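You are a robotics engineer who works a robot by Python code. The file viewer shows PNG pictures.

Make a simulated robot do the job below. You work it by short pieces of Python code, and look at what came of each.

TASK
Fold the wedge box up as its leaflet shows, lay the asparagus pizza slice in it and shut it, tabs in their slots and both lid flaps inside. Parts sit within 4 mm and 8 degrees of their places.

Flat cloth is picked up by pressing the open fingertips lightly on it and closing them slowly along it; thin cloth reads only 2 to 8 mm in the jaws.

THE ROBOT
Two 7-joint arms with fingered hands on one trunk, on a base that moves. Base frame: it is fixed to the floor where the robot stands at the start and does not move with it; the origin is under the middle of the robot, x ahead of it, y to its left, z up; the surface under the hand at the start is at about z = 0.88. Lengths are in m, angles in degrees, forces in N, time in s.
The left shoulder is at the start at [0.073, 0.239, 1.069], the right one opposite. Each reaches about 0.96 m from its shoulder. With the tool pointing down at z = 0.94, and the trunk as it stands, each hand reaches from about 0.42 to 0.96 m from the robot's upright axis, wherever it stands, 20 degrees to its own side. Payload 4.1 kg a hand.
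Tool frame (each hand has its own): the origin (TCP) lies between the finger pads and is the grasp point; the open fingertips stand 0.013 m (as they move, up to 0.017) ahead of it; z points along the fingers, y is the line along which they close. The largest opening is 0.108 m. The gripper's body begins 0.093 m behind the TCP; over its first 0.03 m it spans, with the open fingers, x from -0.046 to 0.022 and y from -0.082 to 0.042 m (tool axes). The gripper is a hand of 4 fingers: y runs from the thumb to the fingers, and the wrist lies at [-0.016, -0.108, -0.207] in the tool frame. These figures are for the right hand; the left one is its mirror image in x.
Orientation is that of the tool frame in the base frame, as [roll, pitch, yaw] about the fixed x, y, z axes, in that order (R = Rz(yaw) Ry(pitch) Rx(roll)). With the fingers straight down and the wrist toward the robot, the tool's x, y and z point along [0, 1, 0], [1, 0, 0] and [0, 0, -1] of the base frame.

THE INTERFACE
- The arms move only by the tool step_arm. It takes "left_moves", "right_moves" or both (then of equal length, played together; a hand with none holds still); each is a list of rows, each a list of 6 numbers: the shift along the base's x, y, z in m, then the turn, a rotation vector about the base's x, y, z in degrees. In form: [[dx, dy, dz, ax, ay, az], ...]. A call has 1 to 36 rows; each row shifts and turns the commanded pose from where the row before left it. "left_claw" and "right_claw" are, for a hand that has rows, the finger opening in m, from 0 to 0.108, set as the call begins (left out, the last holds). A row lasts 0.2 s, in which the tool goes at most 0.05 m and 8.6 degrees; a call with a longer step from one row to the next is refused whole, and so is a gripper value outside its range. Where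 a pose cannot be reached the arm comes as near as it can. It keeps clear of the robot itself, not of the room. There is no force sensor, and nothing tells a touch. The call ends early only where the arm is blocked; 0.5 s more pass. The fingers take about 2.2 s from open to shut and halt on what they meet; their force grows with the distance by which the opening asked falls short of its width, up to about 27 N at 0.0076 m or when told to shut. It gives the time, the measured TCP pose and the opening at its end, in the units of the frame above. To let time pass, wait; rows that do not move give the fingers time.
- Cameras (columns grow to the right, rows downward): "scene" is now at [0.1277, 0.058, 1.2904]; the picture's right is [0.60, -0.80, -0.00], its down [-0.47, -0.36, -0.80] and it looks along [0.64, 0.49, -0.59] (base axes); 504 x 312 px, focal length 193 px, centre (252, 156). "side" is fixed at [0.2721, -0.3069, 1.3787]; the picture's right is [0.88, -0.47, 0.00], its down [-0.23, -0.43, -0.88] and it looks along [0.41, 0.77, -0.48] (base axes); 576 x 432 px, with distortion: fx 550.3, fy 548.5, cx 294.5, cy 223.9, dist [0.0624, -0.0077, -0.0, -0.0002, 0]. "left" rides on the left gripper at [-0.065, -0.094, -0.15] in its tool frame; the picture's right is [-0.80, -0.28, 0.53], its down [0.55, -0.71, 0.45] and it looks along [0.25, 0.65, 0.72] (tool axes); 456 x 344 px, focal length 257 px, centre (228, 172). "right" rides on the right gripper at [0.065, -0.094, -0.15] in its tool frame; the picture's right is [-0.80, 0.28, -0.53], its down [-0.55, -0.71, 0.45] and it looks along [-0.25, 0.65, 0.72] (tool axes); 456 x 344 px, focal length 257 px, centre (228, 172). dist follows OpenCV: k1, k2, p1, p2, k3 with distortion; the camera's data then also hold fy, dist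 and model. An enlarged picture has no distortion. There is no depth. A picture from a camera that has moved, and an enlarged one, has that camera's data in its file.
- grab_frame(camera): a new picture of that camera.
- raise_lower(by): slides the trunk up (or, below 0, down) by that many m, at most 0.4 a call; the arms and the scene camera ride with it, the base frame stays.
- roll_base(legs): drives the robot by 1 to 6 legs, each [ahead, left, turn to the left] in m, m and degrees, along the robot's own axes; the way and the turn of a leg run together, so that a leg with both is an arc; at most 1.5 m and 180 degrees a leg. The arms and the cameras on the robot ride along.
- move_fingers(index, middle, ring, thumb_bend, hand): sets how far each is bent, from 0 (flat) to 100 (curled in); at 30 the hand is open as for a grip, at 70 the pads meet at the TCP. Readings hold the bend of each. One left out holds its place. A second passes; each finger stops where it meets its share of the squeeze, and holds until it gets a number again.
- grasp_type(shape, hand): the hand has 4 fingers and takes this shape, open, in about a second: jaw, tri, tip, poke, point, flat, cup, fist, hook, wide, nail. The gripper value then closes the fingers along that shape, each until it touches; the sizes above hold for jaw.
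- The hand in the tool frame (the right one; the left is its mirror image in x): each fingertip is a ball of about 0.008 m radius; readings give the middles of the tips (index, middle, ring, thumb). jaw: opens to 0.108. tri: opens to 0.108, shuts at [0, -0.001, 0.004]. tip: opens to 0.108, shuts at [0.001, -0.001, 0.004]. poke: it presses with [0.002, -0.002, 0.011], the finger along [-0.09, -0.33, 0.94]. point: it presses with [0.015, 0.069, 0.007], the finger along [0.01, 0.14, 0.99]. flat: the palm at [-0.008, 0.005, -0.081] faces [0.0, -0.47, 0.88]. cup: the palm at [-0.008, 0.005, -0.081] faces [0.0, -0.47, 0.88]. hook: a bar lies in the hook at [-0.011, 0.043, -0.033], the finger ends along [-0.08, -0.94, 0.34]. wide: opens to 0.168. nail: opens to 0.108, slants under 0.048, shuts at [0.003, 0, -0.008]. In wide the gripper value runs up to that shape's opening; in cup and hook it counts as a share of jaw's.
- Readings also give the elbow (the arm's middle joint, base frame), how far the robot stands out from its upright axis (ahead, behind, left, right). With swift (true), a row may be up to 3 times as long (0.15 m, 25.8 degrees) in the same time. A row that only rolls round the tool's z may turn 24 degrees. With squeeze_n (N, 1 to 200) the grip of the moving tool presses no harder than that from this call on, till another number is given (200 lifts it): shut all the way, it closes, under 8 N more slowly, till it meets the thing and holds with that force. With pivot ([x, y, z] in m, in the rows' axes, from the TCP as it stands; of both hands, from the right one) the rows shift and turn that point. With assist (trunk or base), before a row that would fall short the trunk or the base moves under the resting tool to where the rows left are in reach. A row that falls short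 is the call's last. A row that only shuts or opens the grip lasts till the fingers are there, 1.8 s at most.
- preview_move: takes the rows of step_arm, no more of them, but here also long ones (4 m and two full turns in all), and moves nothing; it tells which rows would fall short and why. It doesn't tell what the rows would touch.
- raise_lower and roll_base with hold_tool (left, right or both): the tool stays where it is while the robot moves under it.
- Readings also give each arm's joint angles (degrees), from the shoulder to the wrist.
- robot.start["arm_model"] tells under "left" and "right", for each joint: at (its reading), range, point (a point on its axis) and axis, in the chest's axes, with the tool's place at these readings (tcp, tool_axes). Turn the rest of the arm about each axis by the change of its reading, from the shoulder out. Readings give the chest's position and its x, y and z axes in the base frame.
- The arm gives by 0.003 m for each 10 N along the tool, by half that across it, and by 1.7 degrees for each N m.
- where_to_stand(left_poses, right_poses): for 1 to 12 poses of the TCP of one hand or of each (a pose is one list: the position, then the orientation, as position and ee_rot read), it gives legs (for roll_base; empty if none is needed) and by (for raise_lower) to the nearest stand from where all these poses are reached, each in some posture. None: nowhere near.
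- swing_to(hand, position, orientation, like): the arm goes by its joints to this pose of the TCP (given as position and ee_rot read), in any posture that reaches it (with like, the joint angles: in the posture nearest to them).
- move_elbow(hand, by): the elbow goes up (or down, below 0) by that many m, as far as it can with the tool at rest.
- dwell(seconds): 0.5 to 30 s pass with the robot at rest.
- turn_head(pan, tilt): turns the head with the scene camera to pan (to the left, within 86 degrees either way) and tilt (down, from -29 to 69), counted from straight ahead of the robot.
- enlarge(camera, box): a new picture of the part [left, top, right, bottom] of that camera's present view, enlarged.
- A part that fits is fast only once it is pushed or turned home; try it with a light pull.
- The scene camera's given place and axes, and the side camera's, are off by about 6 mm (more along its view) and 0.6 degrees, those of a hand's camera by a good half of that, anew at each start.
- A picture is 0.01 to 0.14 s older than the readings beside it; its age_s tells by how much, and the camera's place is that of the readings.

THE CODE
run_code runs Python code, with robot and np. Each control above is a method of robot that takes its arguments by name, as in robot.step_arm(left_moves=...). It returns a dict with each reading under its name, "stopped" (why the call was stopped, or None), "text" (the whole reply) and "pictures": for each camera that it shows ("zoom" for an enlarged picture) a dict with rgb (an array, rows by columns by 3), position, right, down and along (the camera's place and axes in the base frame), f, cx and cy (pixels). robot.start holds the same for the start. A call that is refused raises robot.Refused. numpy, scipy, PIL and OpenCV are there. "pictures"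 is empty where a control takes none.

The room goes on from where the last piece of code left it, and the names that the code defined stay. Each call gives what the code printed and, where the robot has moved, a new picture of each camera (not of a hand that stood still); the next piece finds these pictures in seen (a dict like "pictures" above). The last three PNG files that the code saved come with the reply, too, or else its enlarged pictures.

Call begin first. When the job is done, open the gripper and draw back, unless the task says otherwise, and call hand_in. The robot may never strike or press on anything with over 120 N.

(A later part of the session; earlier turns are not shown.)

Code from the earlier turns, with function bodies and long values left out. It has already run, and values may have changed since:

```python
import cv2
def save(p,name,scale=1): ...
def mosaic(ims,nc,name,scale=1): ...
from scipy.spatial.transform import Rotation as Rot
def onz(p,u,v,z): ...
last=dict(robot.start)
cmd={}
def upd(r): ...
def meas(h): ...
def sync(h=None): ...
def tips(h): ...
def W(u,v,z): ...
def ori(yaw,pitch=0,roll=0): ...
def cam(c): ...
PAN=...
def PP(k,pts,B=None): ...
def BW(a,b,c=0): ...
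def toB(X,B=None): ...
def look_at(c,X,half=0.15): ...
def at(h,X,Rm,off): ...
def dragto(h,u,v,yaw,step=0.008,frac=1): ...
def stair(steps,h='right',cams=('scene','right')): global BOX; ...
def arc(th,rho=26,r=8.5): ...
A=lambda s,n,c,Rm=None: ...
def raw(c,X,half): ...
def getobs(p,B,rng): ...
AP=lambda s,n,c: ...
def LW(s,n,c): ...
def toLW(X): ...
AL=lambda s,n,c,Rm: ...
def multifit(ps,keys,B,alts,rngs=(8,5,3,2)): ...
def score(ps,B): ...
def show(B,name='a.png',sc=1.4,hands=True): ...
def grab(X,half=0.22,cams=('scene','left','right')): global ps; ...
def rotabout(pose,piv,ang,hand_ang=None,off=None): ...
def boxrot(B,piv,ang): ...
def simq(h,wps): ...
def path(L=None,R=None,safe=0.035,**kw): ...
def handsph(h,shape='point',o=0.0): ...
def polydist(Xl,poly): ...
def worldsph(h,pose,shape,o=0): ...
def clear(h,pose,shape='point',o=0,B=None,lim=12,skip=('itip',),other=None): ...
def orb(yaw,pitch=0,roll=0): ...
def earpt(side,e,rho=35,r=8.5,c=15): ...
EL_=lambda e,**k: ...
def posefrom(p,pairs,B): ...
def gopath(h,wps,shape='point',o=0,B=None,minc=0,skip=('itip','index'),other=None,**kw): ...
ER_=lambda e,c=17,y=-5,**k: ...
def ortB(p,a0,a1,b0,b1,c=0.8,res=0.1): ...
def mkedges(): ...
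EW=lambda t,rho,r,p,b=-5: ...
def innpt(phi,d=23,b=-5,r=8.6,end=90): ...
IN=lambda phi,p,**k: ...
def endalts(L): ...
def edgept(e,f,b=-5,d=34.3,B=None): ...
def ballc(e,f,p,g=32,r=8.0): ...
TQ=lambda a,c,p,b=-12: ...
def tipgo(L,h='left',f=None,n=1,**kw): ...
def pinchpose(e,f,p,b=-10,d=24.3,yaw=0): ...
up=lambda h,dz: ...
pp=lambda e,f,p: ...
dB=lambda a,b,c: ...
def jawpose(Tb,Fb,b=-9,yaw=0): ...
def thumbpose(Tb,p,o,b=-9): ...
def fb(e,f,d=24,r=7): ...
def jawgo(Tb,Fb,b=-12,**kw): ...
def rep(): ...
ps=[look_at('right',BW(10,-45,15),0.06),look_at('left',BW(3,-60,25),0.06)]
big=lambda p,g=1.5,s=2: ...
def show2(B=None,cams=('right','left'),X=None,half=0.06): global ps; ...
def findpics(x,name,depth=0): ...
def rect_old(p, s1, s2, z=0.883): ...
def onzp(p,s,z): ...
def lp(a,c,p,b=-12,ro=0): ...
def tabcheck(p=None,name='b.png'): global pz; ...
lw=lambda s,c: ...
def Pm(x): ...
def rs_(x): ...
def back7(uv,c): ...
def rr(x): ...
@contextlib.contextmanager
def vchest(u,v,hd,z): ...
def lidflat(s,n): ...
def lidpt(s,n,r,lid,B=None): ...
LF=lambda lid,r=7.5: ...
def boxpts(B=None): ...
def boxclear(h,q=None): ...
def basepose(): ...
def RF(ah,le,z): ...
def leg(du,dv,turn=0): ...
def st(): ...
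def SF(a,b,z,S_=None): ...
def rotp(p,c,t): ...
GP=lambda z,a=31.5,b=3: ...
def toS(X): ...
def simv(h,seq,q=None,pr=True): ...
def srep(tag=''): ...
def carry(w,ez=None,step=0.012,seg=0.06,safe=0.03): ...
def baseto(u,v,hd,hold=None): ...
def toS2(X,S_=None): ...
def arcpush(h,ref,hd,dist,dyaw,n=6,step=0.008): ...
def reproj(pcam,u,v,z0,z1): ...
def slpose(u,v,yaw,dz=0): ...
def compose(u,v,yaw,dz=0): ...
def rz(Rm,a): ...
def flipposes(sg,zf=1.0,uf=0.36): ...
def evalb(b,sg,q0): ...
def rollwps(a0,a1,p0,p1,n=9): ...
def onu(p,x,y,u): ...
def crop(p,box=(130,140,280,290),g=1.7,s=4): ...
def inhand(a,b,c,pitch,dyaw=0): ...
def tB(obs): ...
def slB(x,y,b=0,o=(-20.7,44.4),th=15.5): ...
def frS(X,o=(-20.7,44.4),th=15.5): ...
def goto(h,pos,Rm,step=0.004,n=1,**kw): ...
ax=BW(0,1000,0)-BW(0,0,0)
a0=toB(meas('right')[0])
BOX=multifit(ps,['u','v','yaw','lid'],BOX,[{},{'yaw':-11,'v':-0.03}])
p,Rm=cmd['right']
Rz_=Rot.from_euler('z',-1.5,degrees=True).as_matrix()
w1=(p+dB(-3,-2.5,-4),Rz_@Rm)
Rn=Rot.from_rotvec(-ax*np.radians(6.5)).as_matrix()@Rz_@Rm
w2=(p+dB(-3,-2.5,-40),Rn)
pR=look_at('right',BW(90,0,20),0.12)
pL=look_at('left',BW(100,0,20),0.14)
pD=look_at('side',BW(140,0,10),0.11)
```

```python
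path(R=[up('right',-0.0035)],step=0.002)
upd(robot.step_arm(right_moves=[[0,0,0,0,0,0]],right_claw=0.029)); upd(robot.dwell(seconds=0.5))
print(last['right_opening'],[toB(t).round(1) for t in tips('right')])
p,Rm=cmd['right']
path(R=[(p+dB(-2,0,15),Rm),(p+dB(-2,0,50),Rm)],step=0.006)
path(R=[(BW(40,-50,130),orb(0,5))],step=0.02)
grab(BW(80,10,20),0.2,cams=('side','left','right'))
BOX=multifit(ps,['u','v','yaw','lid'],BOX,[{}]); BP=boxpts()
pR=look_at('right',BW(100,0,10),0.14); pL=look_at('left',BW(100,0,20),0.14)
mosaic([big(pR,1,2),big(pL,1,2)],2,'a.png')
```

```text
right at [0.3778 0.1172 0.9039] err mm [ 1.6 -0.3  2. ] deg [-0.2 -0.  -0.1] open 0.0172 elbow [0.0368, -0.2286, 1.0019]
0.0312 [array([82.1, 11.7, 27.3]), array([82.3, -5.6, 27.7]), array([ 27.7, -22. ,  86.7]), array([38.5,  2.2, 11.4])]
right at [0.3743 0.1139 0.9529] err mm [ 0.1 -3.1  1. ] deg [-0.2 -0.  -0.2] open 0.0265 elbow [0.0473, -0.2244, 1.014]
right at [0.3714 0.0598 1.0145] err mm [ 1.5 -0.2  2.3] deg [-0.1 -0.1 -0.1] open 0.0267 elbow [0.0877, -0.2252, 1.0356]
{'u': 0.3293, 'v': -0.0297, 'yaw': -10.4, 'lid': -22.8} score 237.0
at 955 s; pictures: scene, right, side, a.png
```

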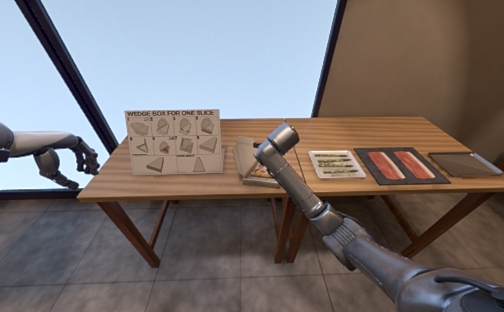

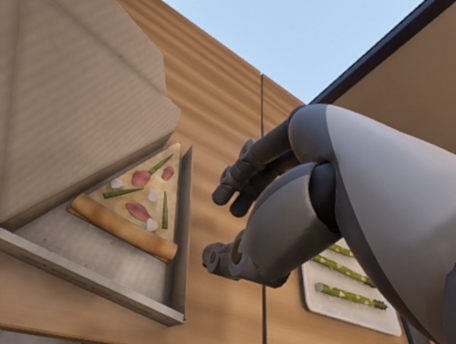

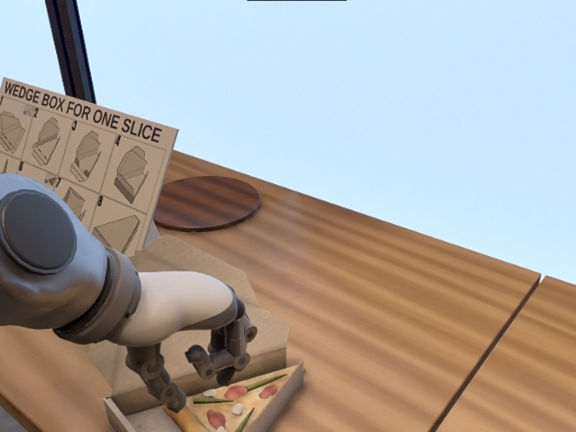

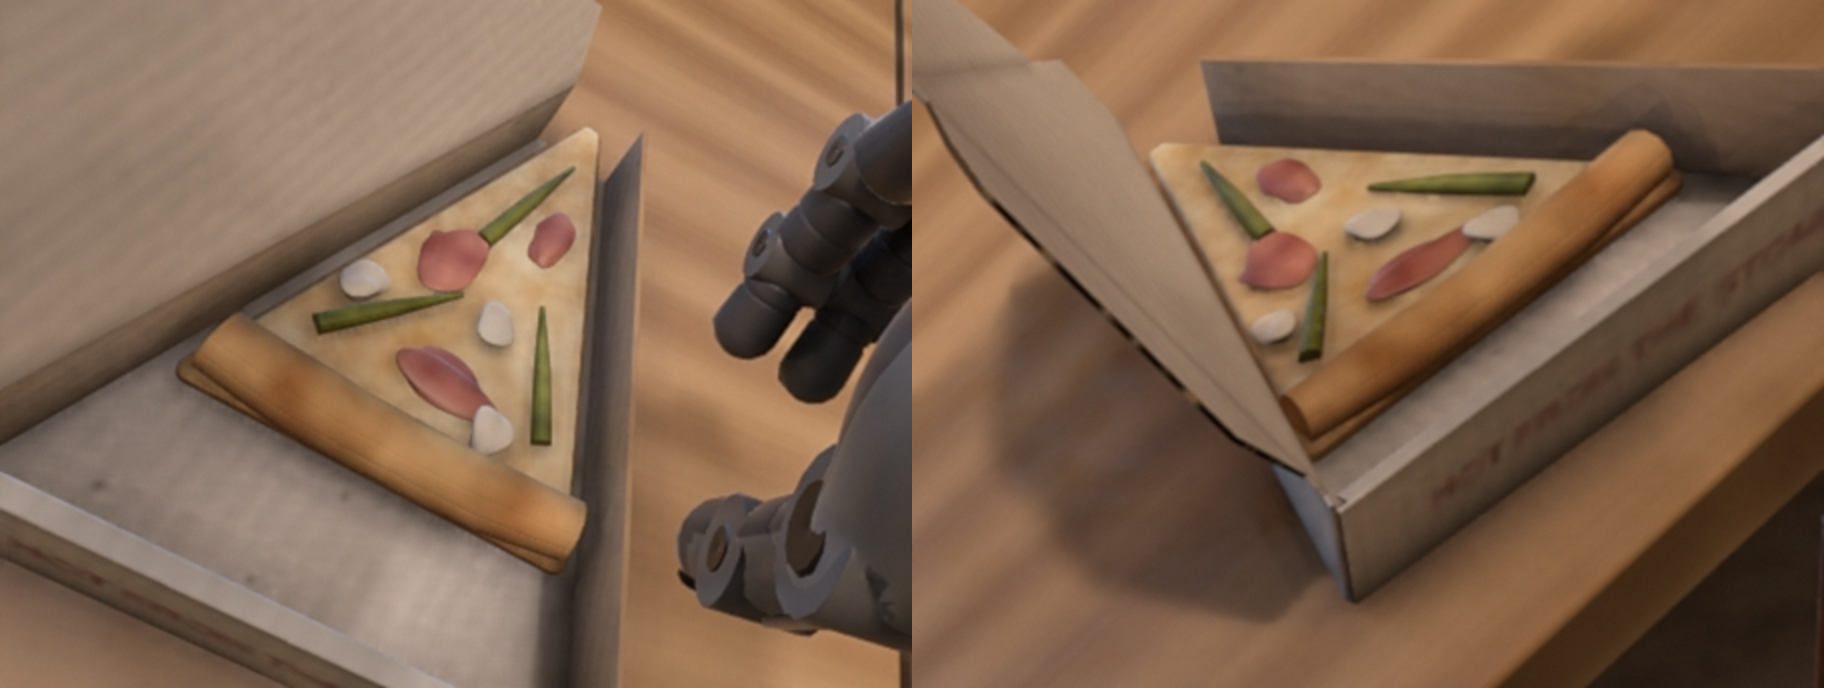

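```python
CL=tB([(pR,178/2,374/2),(pL,(1314-912)/2,452/2)])
CR=tB([(pR,560/2,571/2),(pL,(1682-912)/2,183/2)])
TP=tB([(pR,592/2,129/2),(pL,(1157-912)/2,147/2)])
m=(toB(CL)+toB(CR))/2; print(m)
Rq=orb(0,0)
for a_,o in((37,0.086),(18,0.04)): print(clear('right',(BW(a_,0,24),Rq),'jaw',o,skip=(),lim=25))
path(R=[(BW(37,0,80),Rq)],step=0.02,rclaw=0.088)
goto('right',BW(37,0,45),Rq,step=0.008)
print(last['right_opening'],[toB(t).round(1) for t in tips('right')])
path(R=[up('right',-0.022)],step=0.005)
print(last['right_opening'],[toB(t).round(1) for t in tips('right')])
pR=look_at('right',BW(50,0,10),0.12); pL=look_at('left',BW(50,0,20),0.12)
mosaic([big(pR,1,2),big(pL,1,2)],2,'a.png')
```

```text
[53.  56.9  6.2] [0.5 0.5]
[ 57.  -61.8   1.7] [0.4 0.4]
[214.5   0.3  10.6] [0.1 0.1]
[55.0002 -2.474   3.9394]
{'floor': ('itip', 12), 'wr': ('ring', 17), 'end': ('ttip', 4), 'sp': ('ttip', 4), 'inn': ('ttip', 9), 'table': ('itip', 14)}
{'floor': ('itip', 12), 'end': ('ttip', 1), 'sp': ('ttip', 5), 'inn': ('ttip', 6), 'table': ('itip', 14)}
right at [0.3521 0.1081 0.9628] err mm [ 0.9 -0.1  0.6] deg [-0.5 -0.1 -0. ] open 0.0854 elbow [0.0732, -0.1911, 1.0392]
right at [0.3508 0.1068 0.9279] err mm [-0.4 -1.4  0.7] deg [-0.5 -0.1 -0. ] open 0.0878 elbow [0.0643, -0.1964, 1.0291]
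left over [0.7 1.  0.9]
0.0878 [array([89.3,  9.7, 42. ]), array([90.1, -8. , 41.7]), array([ 30.2, -25.3, 105.8]), array([-14. ,  -5.3,  43.5])]
right at [0.3539 0.1097 0.9061] err mm [2.4 0.1 1.6] deg [-0.5 -0.2 -0. ] open 0.0878 elbow [0.0624, -0.1992, 1.026]
0.0878 [array([91.4,  9.7, 20.1]), array([92.2, -8. , 19.8]), array([ 32.2, -25.2,  83.8]), array([-11.9,  -5.2,  21.4])]
at 959 s; pictures: scene, right, side, a.png
```

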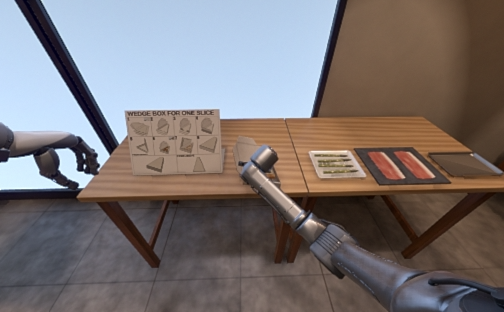

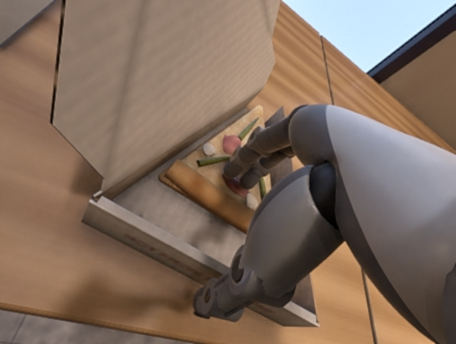

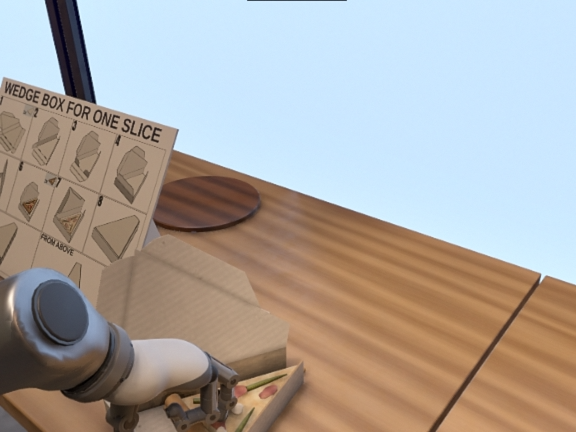

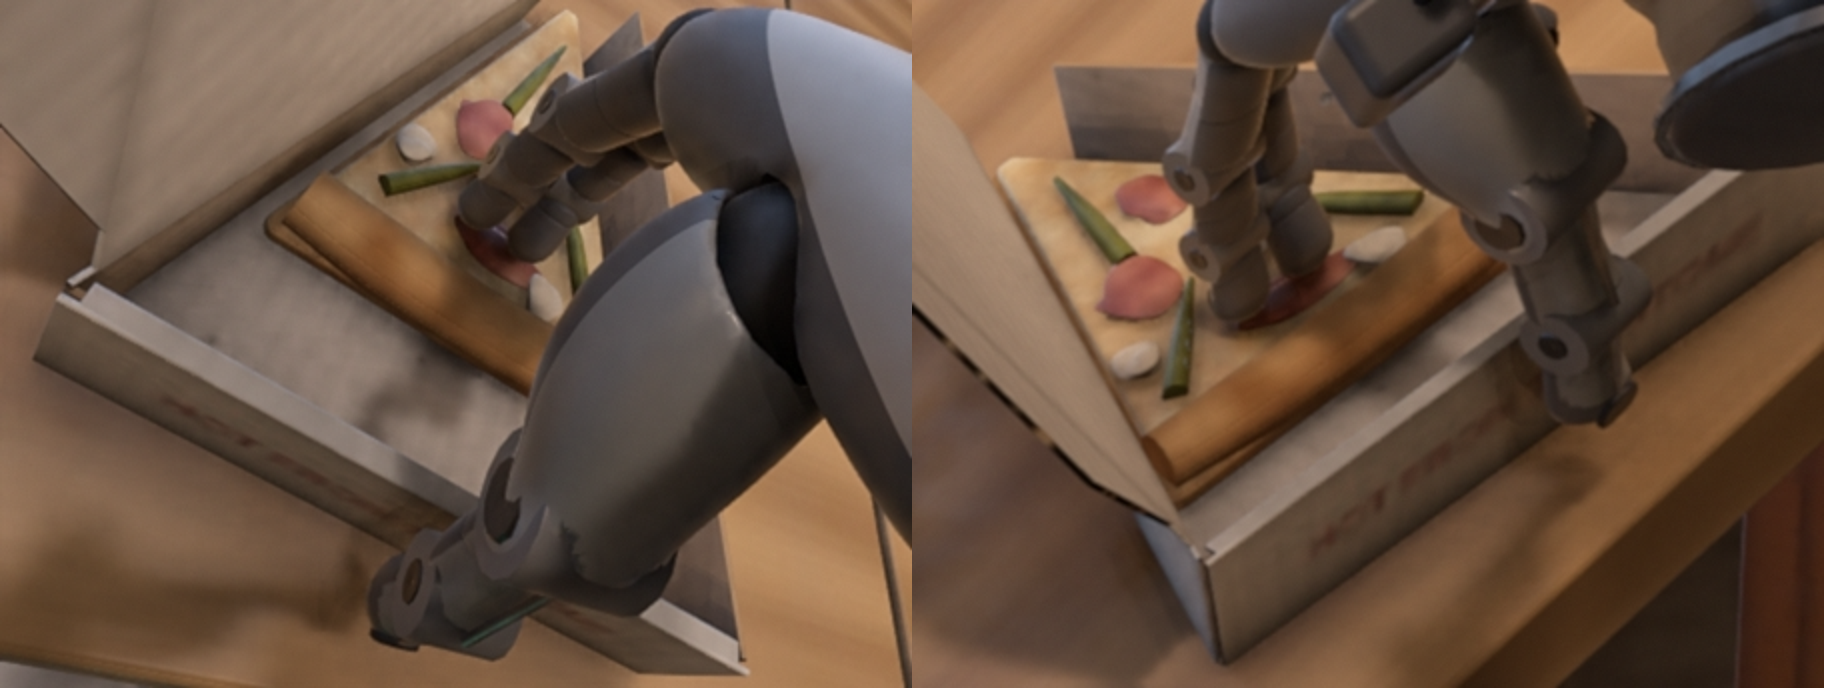

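```python
path(R=[up('right',-0.0015)],step=0.003,quiet=True)
o0=0.088
for o in(0.076,0.066,0.056,0.048):
    p,Rm=cmd['right']
    path(R=[(p+dB(-(o0-o)*500+(1.0 if o==0.076 else 0),0.5,0),Rm)],step=0.004,rclaw=o,squeeze_n=8,quiet=True); o0=o
    print(last['right_opening'],[toB(t).round(1) for t in np.array(tips('right'))[[0,1,3]]])
pR=look_at('right',BW(50,0,10),0.12); pL=look_at('left',BW(70,0,20),0.13)
mosaic([big(pR,1,2),big(pL,1,2)],2,'a.png')
```

```text
0.0746 [array([81. , 10.7, 17.8]), array([80.3, -8.3, 18. ]), array([-9.5, -3.9, 18.6])]
0.0583 [array([66.6, 11.5, 17.4]), array([67.3, -9. , 18.3]), array([-3.8, -1.3, 18.9])]
0.0536 [array([58.7, 11.6, 18.2]), array([59. , -7.1, 18.4]), array([-9.1, -0.6, 19.6])]
0.0489 [array([51.5, 10.7, 18.3]), array([51.2, -8. , 18.4]), array([-13. ,  -1.1,  19.9])]
at 963 s; pictures: scene, right, side, a.png
```

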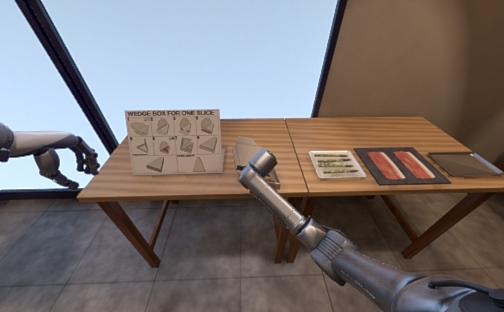

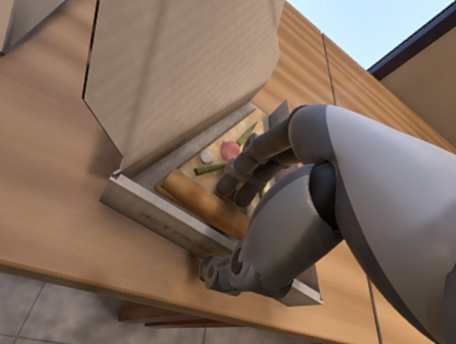

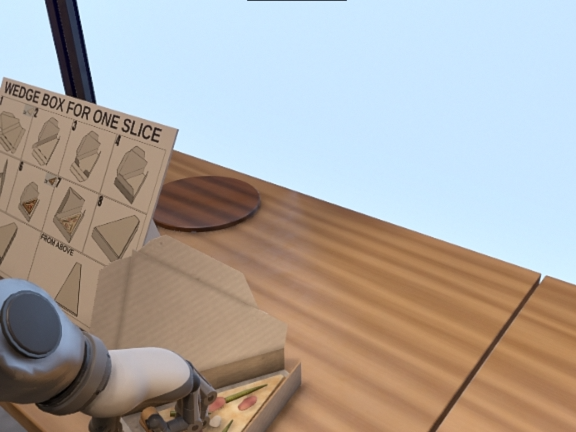

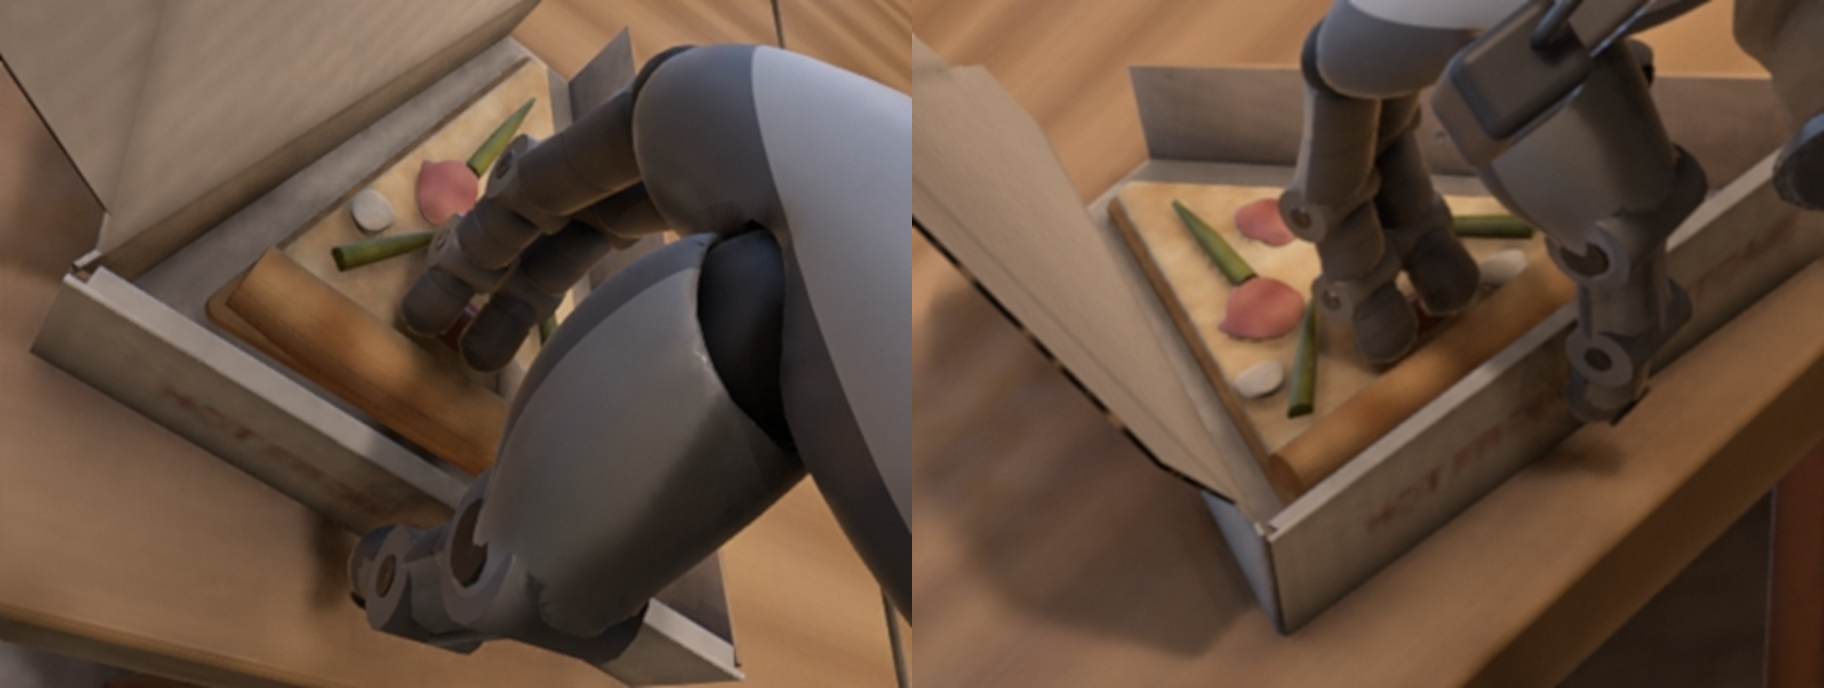

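```python
grab(BW(80,10,20),0.2,cams=('side','left','right'))
BOX=multifit(ps,['u','v','yaw','lid'],BOX,[{},{'u':BOX['u']-0.005}]); BP=boxpts()
print('CL',toB(onz(pR,207/2,308/2,0.8822+0.004)).round(1))
TP=tB([(pR,537/2,60/2),(pL,(1120-912)/2,187/2)])
print('floor tip corners', toB(onz(pR,510/2,36/2,0.8830)).round(1), toB(onz(pR,568/2,82/2,0.8830)).round(1),toB(onz(pL,(1148-912)/2,158/2,0.8830)).round(1))
print([toB(t).round(1) for t in np.array(tips('right'))[[0,1,3]]])
print({k:np.round(PAN[k][2],1).tolist() for k in PAN})
```

```text
{'u': 0.3261, 'v': -0.0303, 'yaw': -10.1, 'lid': -23.7} score 206.98
CL [27.7 60.5  4. ]
[186.4   5.7  11.7] [0.8 0.8]
floor tip corners [203.5  16.1   0.8] [203.8 -14.    0.8] [204.3 -14.6   0.8]
[array([54.6, 11.6, 18.3]), array([54.2, -7.1, 18.4]), array([-10. ,   0.1,  19.9])]
{'floor': [[0.0, 87.3], [203.7, 16.0], [203.7, -16.0], [0.0, -87.3]], 'wl': [[2.0, 86.7], [203.7, 16.0], [215.7, 50.4], [14.0, 121.0]], 'wr': [[2.0, -86.7], [203.7, -16.0], [215.7, -50.4], [14.0, -121.0]], 'el': [[2.3, 87.3], [13.0, 118.4], [-16.0, 128.5], [-36.3, 125.0], [-43.7, 103.4]], 'er': [[2.3, -87.3], [13.0, -118.4], [-16.0, -128.5], [-36.3, -125.0], [-43.7, -103.4]], 'lid': [[19.0, 119.2], [215.7, 50.4], [234.0, 73.0], [121.6, 247.7]], 'fs': [[211.4, 108.4], [215.8, 159.5], [161.0, 244.6], [144.0, 247.6], [125.0, 242.6]], 'fe': [[117.0, 242.0], [97.3, 247.4], [80.8, 245.3], [22.0, 171.0], [24.0, 125.4]], 'end': [[0.0, 85.4], [-36.0, 85.4], [-36.0, -85.4], [0.0, -85.4]], 'sp': [[-36, 82], [-41, 82], [-41, -82], [-36, -82]], 'inn': [[-41.0, 82.0], [-75.3, 68.6], [-75.3, 53.0], [-77.3, 51.5], [-77.3, 29.0], [-75.3, 27.5], [-75.3, -27.5], [-77.3, -29.0], [-77.3, -51.5], [-75.3, -53.0], [-75.3, -68.6], [-41.0, -82.0]]}
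at 963 s; pictures: 2189_zoom.png, 2191_zoom.png, 2193_zoom.png
```

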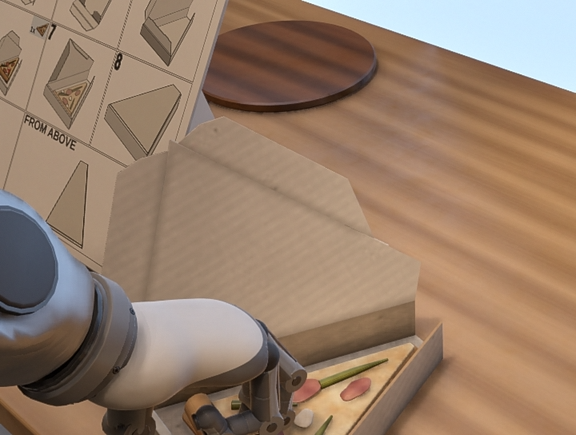

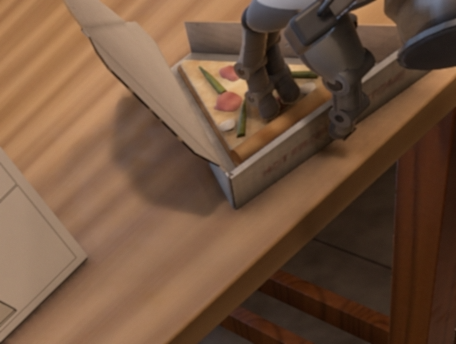

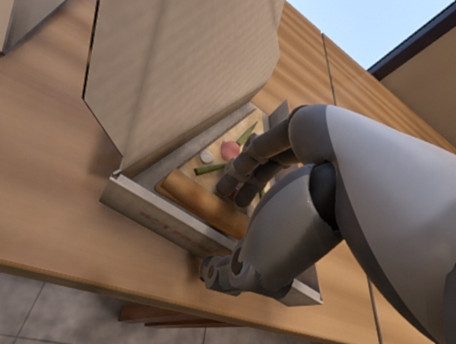

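```python
p,Rm=cmd['right']
path(R=[(p+dB(-2,0,0),Rot.from_euler('z',-2,degrees=True).as_matrix()@Rm)],step=0.002,rclaw=0.0445,quiet=True)
print(last['right_opening'],[toB(t).round(1) for t in np.array(tips('right'))[[0,1,3]]])
path(R=[up('right',0.001)],rclaw=0.056,quiet=True)
path(R=[up('right',0.05)],step=0.008)
path(R=[(BW(90,-70,140),orb(0,-5))],step=0.02)
grab(BW(80,10,20),0.2,cams=('side','left','right'))
BOX=multifit(ps,['u','v','yaw','lid'],BOX,[{},{'u':BOX['u']-0.005}]); BP=boxpts()
pR=look_at('right',BW(100,0,10),0.15)
save(big(pR,1,2.5),'a.png')
```

```text
0.0443 [array([49.3, 10.9, 18.3]), array([49.6, -7.8, 18.6]), array([-7.1,  2.5, 19.2])]
right at [0.3301 0.1063 0.9543] err mm [-0.5 -0.7  0.3] deg [-0.5 -0.1  0.2] open 0.0536 elbow [0.0658, -0.1976, 1.032]
right at [0.4159 0.0488 1.0228] err mm [ 0.4 -1.2  0.6] deg [-0.3 -0.4 -0.1] open 0.0536 elbow [0.1286, -0.2099, 1.0803]
{'u': 0.3267, 'v': -0.0277, 'yaw': -10.8, 'lid': -22.9} score 220.89
at 968 s; pictures: scene, right, side, a.png
```

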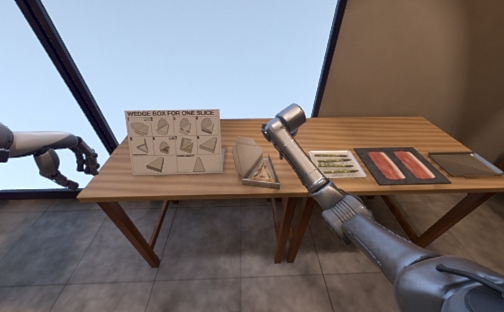

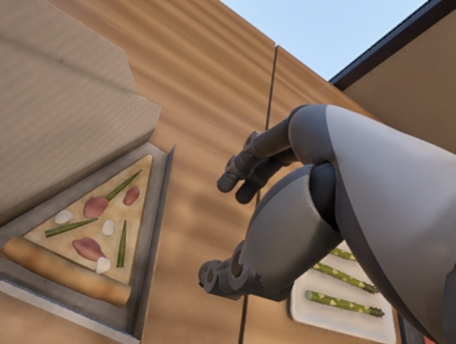

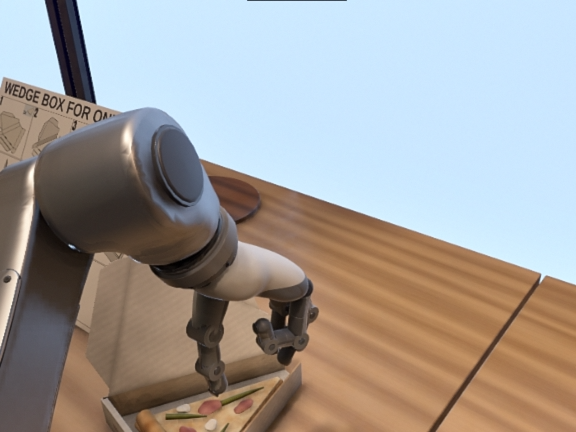

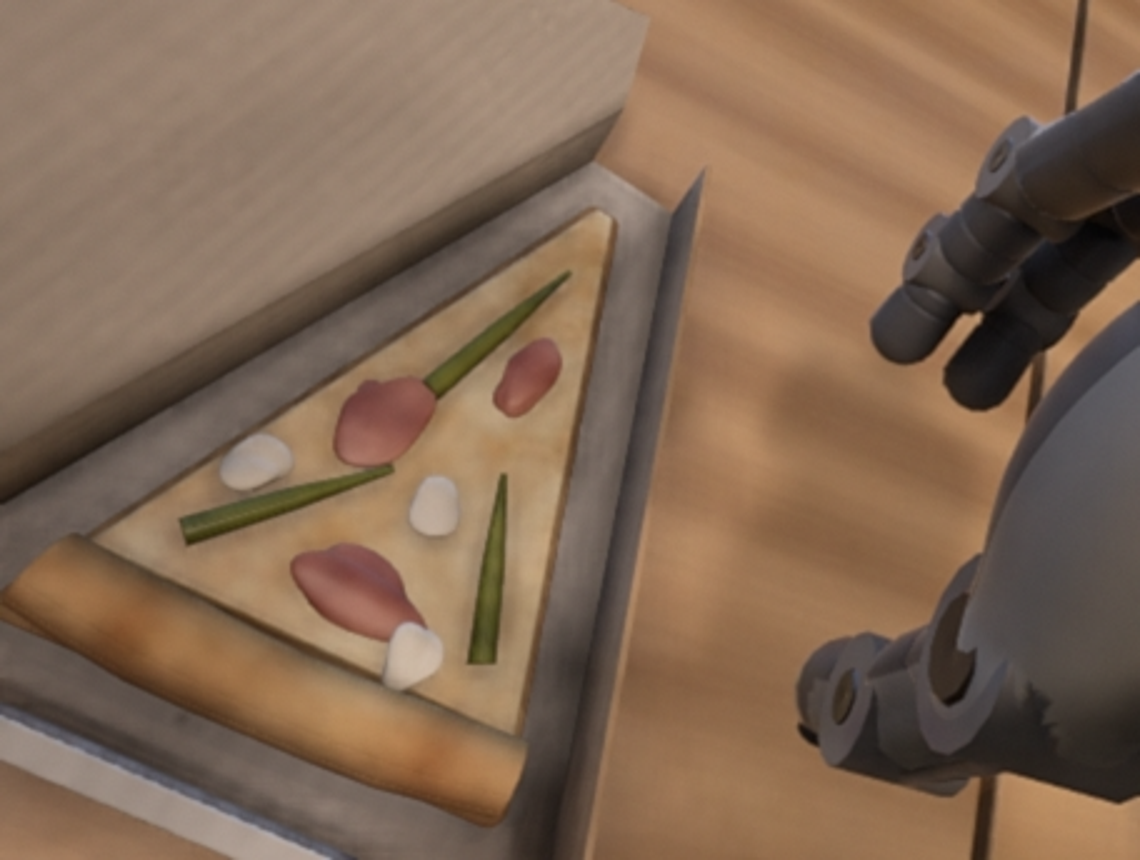

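```python
path(R=[(BW(70,-50,150),orb(0,-5))],step=0.02)
pR=cam('right'); 
grab(BW(80,10,20),0.2,cams=('side','left','right'))
BOX=multifit(ps,['u','v','yaw','lid'],BOX,[{}]); BP=boxpts()
Bq=multifit([ps[2]],['u','v','yaw'],BOX,[{}])
def topv(p,c,B_,res=0.25):
    global BOX
    old=BOX; BOX=B_
    im=ortB(p,-10,215,-95,95,c,res)
    f=lambda a,b:(int((95-b)/res),int((215-a)/res))
    for P in([(22,59.5),(22,-59.5),(184,-4.5),(184,4.5)],): cv2.polylines(im,[np.array([f(*x) for x in P])],True,(0,255,0),1)
    cv2.polylines(im,[np.array([f(*x) for x in PAN['floor'][2]])],True,(255,0,0),1)
    BOX=old; return im
mosaic([topv(ps[2],0.8,Bq),topv(ps[2],6,Bq)],2,'a.png')
```

```text
right at [0.3907 0.064  1.0333] err mm [-0.1 -2.7  1.1] deg [-0.5  0.2 -0. ] open 0.0536 elbow [0.1227, -0.2013, 1.0789]
{'u': 0.3274, 'v': -0.0274, 'yaw': -10.8, 'lid': -22.7} score 243.48
{'u': 0.3278, 'v': -0.0277, 'yaw': -10.7} score 91.54
at 969 s; pictures: scene, right, side, a.png
```

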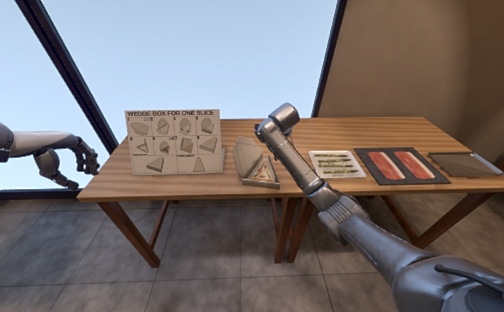

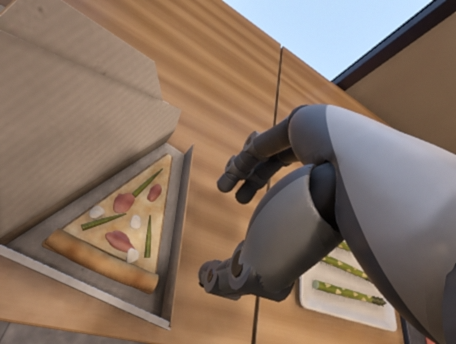

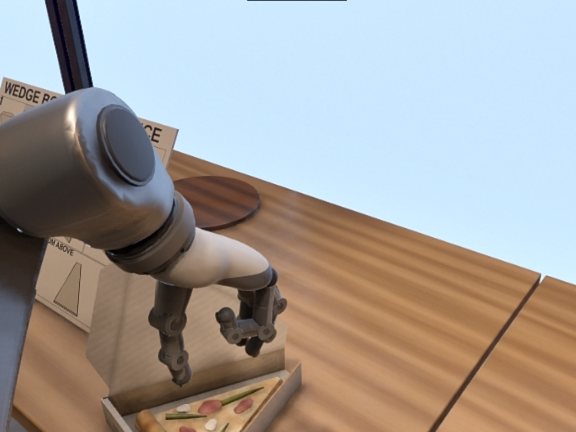

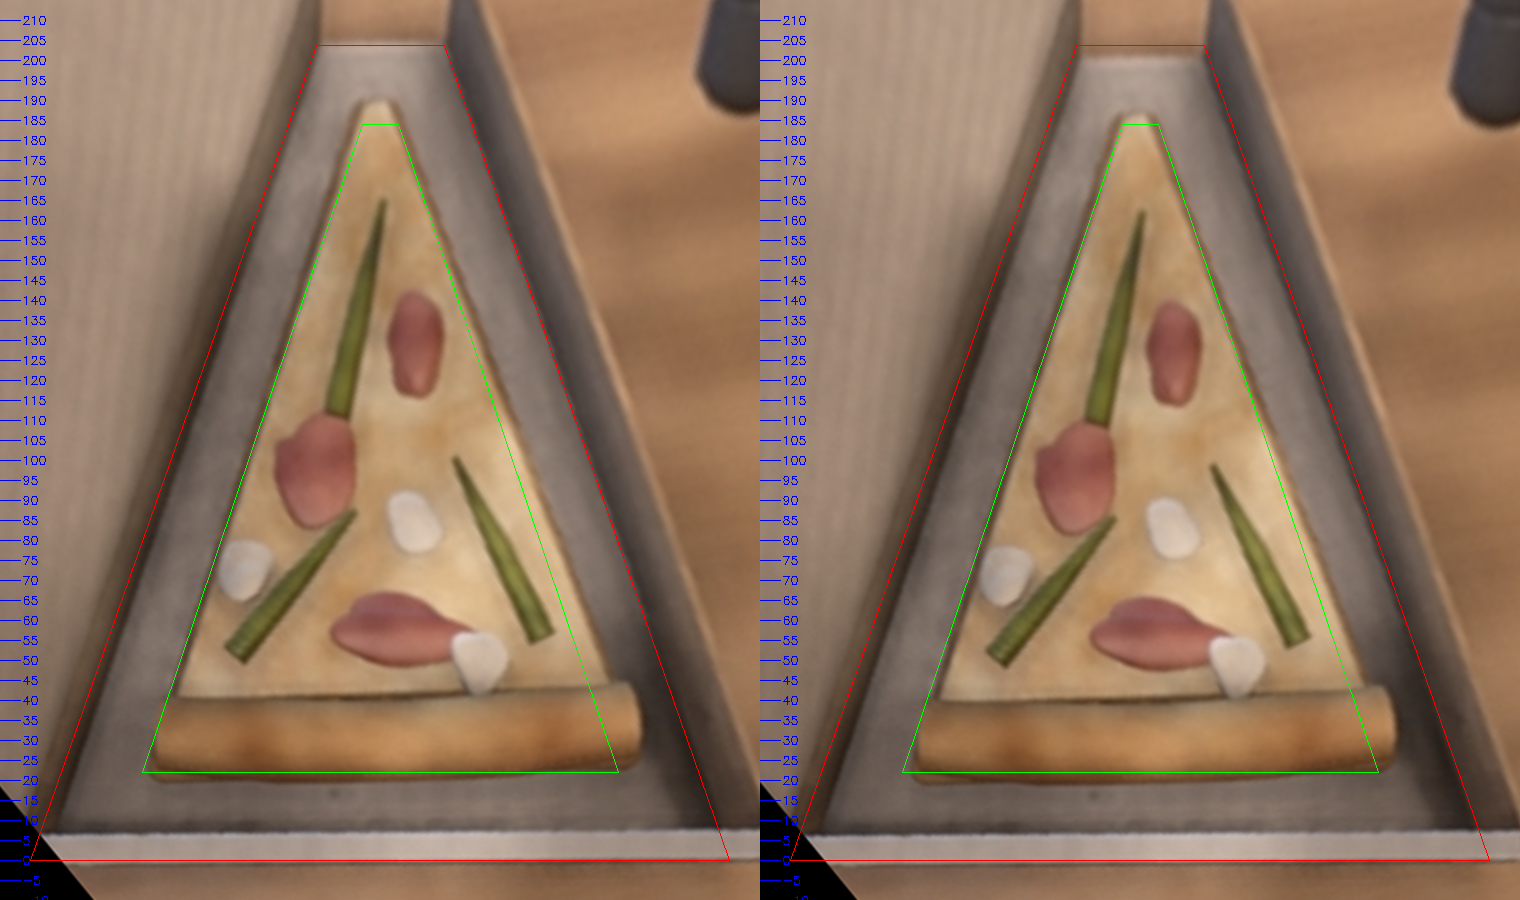

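```python
path(R=[(W(0.30,-0.12,1.06),ori(0,0))],step=0.03)
upd(robot.grasp_type(shape='jaw',hand='right')); sync('right')
baseto(-0.28,-0.05,3)
grab(BW(80,10,20),0.22,cams=('scene','side','left'))
BOX=multifit(ps,['u','v','yaw','lid'],BOX,[{}]); BP=boxpts()
print({k:(PAN[k][0],np.round(PAN[k][1],1).tolist() if PAN[k][1] is not None else None) for k in PAN})
```

```text
right at [0.3244 0.0023 1.0613] err mm [ 1.3 -3.3  1.3] deg [-0.3 -0.2 -0.3] open 0.0536 elbow [0.0951, -0.2637, 1.0393]
None [-0.28  -0.048  3.1  ] tool moved [ 130. -107.    2.] 0.1055 left leaf 0.325 arms 0.347
q [  31.   23.  -15.  115.   12. -106.   38.] elbow [ 0.044 -0.387  1.041] leaf 0.408 box 0.267
{'u': 0.3266, 'v': -0.029, 'yaw': -10.3, 'lid': -22.9} score 212.06
{'floor': (None, None), 'wl': ('floor', [[2.0, 86.7], [203.7, 16.0]]), 'wr': ('floor', [[203.7, -16.0], [2.0, -86.7]]), 'el': ('wl', [[2.0, 86.7], [14.0, 121.0]]), 'er': ('wr', [[14.0, -121.0], [2.0, -86.7]]), 'lid': ('wl', [[14.0, 121.0], [215.7, 50.4]]), 'fs': ('lid', [[121.6, 247.7], [234.0, 73.0]]), 'fe': ('lid', [[19.0, 119.2], [121.6, 247.7]]), 'end': ('floor', [[0, -85], [0, 85]]), 'sp': ('end', [[-36, -85], [-36, 85]]), 'inn': ('sp', [[-41, -85], [-41, 85]])}
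at 974 s; pictures: scene, right, left, side, 2224_zoom.png, 2226_zoom.png, 2228_zoom.png
```

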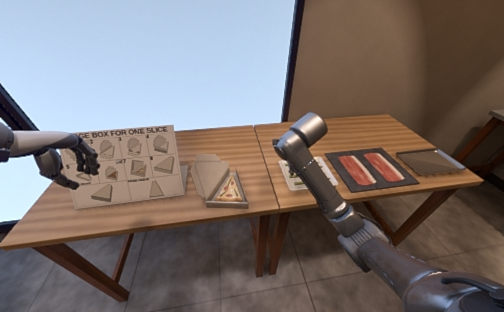

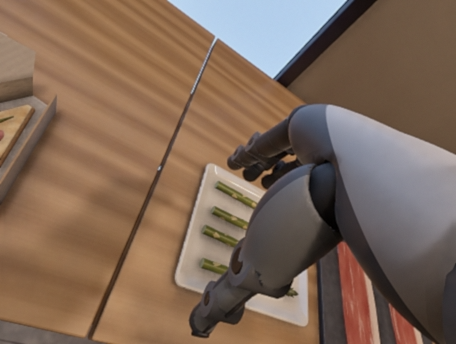

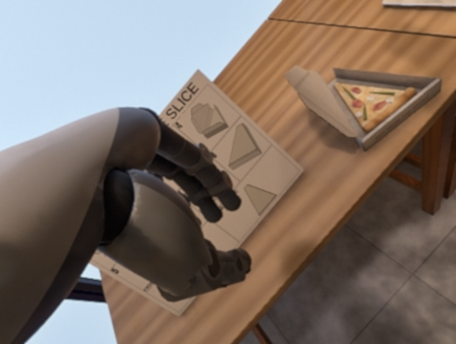

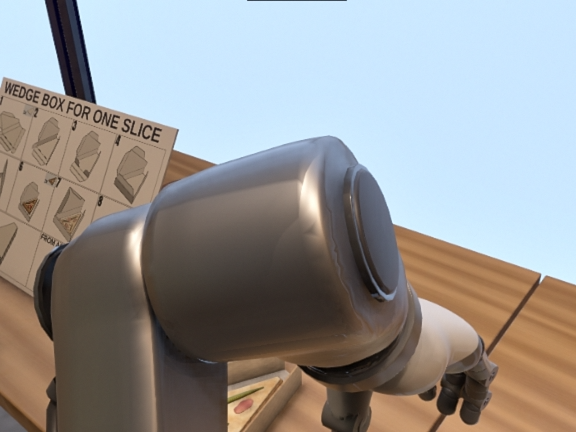

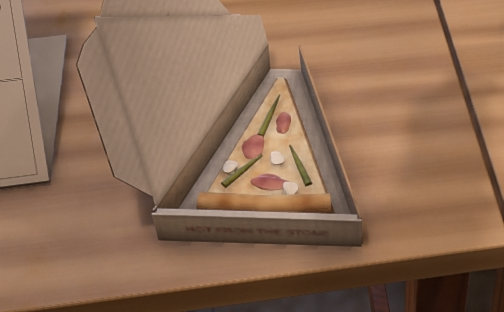

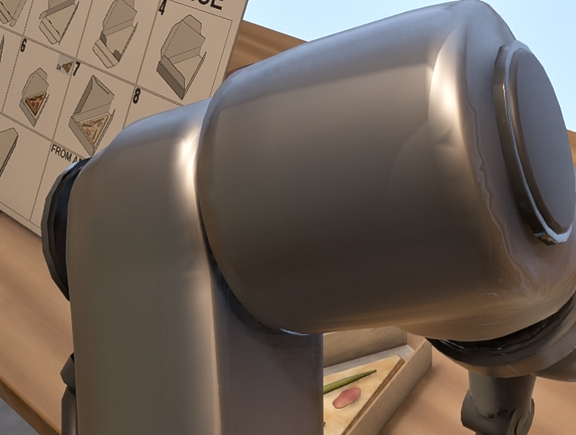

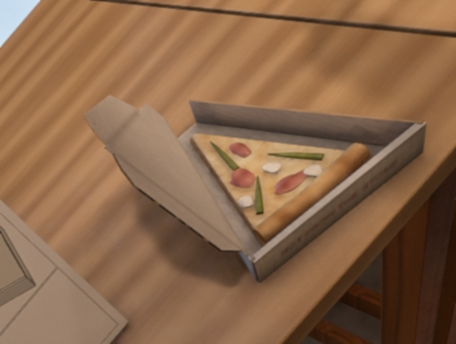

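```python
Bc=dict(BOX,lid=90,fs=90,fe=90,wl=90,wr=90,end=90)
for k in('lid','fs','fe'): print(k,[toB(x).round(1).tolist() for x in PP(k,PAN[k][2],Bc)])
nr=np.array([0.3308,-0.9437])
for k,idx in(('fe',3),('fs',1)):
    for th in(60,80,90,95,100,105):
        for phi in np.arange(60,0,-0.25):
            P=np.array([toB(x) for x in PP(k,PAN[k][2],dict(Bc,lid=90-phi,**{k:th}))])
            if P[idx][2]<36.4: break
        x=P[idx]; gap=x[0]-5.8-0.8 if k=='fe' else -((x[:2]-[2,-86.7])@nr)-1.6
        print(k,th,'enters at',phi,x.round(1),'gap',round(gap,1))
def dragwps(p,Rm,B0,seq):
    o0=W(B0['u'],B0['v'],0); out=[]
    for u,v,y in seq:
        Rz=Rot.from_euler('z',y-B0['yaw'],degrees=True).as_matrix(); out.append((W(u,v,0)+Rz@(p-o0),Rz@Rm))
    return out
g=at('right',BW(2.5,8,28),orb(0,0),[0,0,0.003]); seq=[(0.37,-0.09,-5),(0.40,-0.13,25),(0.42,-0.135,55),(0.43,-0.135,85)]
print(clear('right',g,'jaw',0.024,skip=(),lim=25))
simv('right',[(None,(g[0]+[0,0,0.1],g[1]),None),(None,g,None)]+[(None,w,None) for w in dragwps(*g,BOX,seq)])
```

```text
lid [[7.0, 85.0, 36.3], [203.6, 16.0, 36.4], [203.8, -13.1, 36.4], [7.0, -79.4, 36.4]]
fs [[164.0, -26.5, 36.3], [125.6, -39.5, 4.9], [29.7, -71.8, 4.9], [18.6, -75.5, 17.6], [12.8, -77.5, 36.3]]
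fe [[7.0, -72.1, 36.3], [7.0, -64.0, 17.6], [7.0, -52.1, 6.0], [7.0, 42.6, 6.4], [7.0, 77.0, 36.4]]
fe 60 enters at 30.0 [-10.3  36.1  36.3] gap -16.9
fe 80 enters at 35.25 [-1.3 33.8 36.3] gap -7.9
fe 90 enters at 36.75 [ 3.7 33.2 36.2] gap -2.9
fe 95 enters at 37.25 [ 6.3 33.1 36.2] gap -0.3
fe 100 enters at 37.75 [ 8.9 33.1 36.4] gap 2.3
fe 105 enters at 37.75 [11.5 33.3 36.3] gap 4.9
fs 60 enters at 16.5 [129.3 -58.2  36. ] gap -16.8
fs 80 enters at 20.5 [125.5 -50.   36.2] gap -7.8
fs 90 enters at 21.75 [123.6 -45.2  36.1] gap -2.7
fs 95 enters at 22.25 [122.6 -42.7  36.1] gap -0.0
fs 100 enters at 22.75 [121.8 -40.2  36.4] gap 2.7
fs 105 enters at 22.75 [120.9 -37.6  36.1] gap 5.4
{'floor': ('itip', 19), 'el': ('itip', 21), 'er': ('rtip', 20), 'end': ('ttip', 9), 'sp': ('rtip', 9), 'inn': ('rtip', 9), 'table': ('itip', 21)}
[-0.28 -0.05  3.1   1.33] [ 0.33 -0.02  1.01] [  36.    1.  -39.  102.   -8. -109.   58.] err 0.0 leaf 0.216 box 0.113 elb [ 0.05 -0.23  1.03] 
[-0.28 -0.05  3.1   1.33] [ 0.33 -0.02  0.91] [ 29.   3. -44.  94. -11. -95.  63.] err 0.0 leaf 0.185 box 0.057 elb [ 0.01 -0.25  1.  ] 
[-0.28 -0.05  3.1   1.33] [ 0.37 -0.08  0.91] [ 30.  10. -39.  95.  -3. -88.  55.] err 0.0 leaf 0.201 box 0.054 elb [ 0.03 -0.3   1.01] 
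[-0.28 -0.05  3.1   1.33] [ 0.4  -0.12  0.91] [ 32.  23. -37.  97.  23. -72.  27.] err 0.0 leaf 0.228 box 0.054 elb [ 0.05 -0.38  1.04] 
[-0.28 -0.05  3.1   1.33] [ 0.41 -0.13  0.91] [ 38.  30. -38.  90.  52. -65.  -8.] err 0.0 leaf 0.238 box 0.058 elb [ 0.08 -0.41  1.08] 
[-0.28 -0.05  3.1   1.33] [ 0.42 -0.13  0.91] [ 47.  29. -38.  76.  77. -72. -47.] err 0.0 leaf 0.232 box 0.057 elb [ 0.12 -0.39  1.12]
at 974 s; pictures: none, as the robot has not moved
```

```python
g=at('right',BW(1.5,8,27.5),orb(0,0),[0,0,0.003])
path(R=[(g[0]+[0,0,0.10],g[1]),(g[0]+[0,0,0.04],g[1])],step=0.025,rclaw=0.017,squeeze_n=16)
grab(BW(60,10,20),0.2,cams=('right','left'))
BOX=multifit(ps,['u','v','yaw'],BOX,[{}]); BP=boxpts()
g=at('right',BW(1.5,8,27.5),orb(0,0),[0,0,0.003])
goto('right',g[0]+[0,0,0.022],g[1],step=0.008)
path(R=[up('right',-0.022)],step=0.005)
print(last['right_opening'],[toB(t).round(1) for t in tips('right')])
pR=look_at('right',BW(10,0,25),0.09); pL=look_at('left',BW(10,0,25),0.09)
mosaic([big(pR,1.2,2),big(pL,1.2,2)],2,'a.png')
```

```text
right at [0.3111 0.1084 0.9493] err mm [-0.9  0.5 -3.4] deg [ 0.  -0.1 -0. ] open 0.0172 elbow [0.1804, -0.2527, 1.0412]
{'u': 0.3275, 'v': -0.0292, 'yaw': -10.3} score 148.7
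right at [0.3119 0.1084 0.9328] err mm [-1.   0.3 -1.9] deg [-0.1 -0.1 -0. ] open 0.0172 elbow [0.174, -0.2538, 1.039]
left over [ 0.7  0.2 -0.6]
right at [0.3126 0.1092 0.9141] err mm [-1.4  1.4 -0.5] deg [ 0.  -0.1 -0. ] open 0.0172 elbow [0.1718, -0.2597, 1.0321]
0.0172 [array([17.2, 17.3, 28.8]), array([16.9, -1.2, 27.7]), array([ 18.6, -17.7,  31.4]), array([-15.4,   9.6,  29.1])]
at 980 s; pictures: scene, right, side, a.png
```

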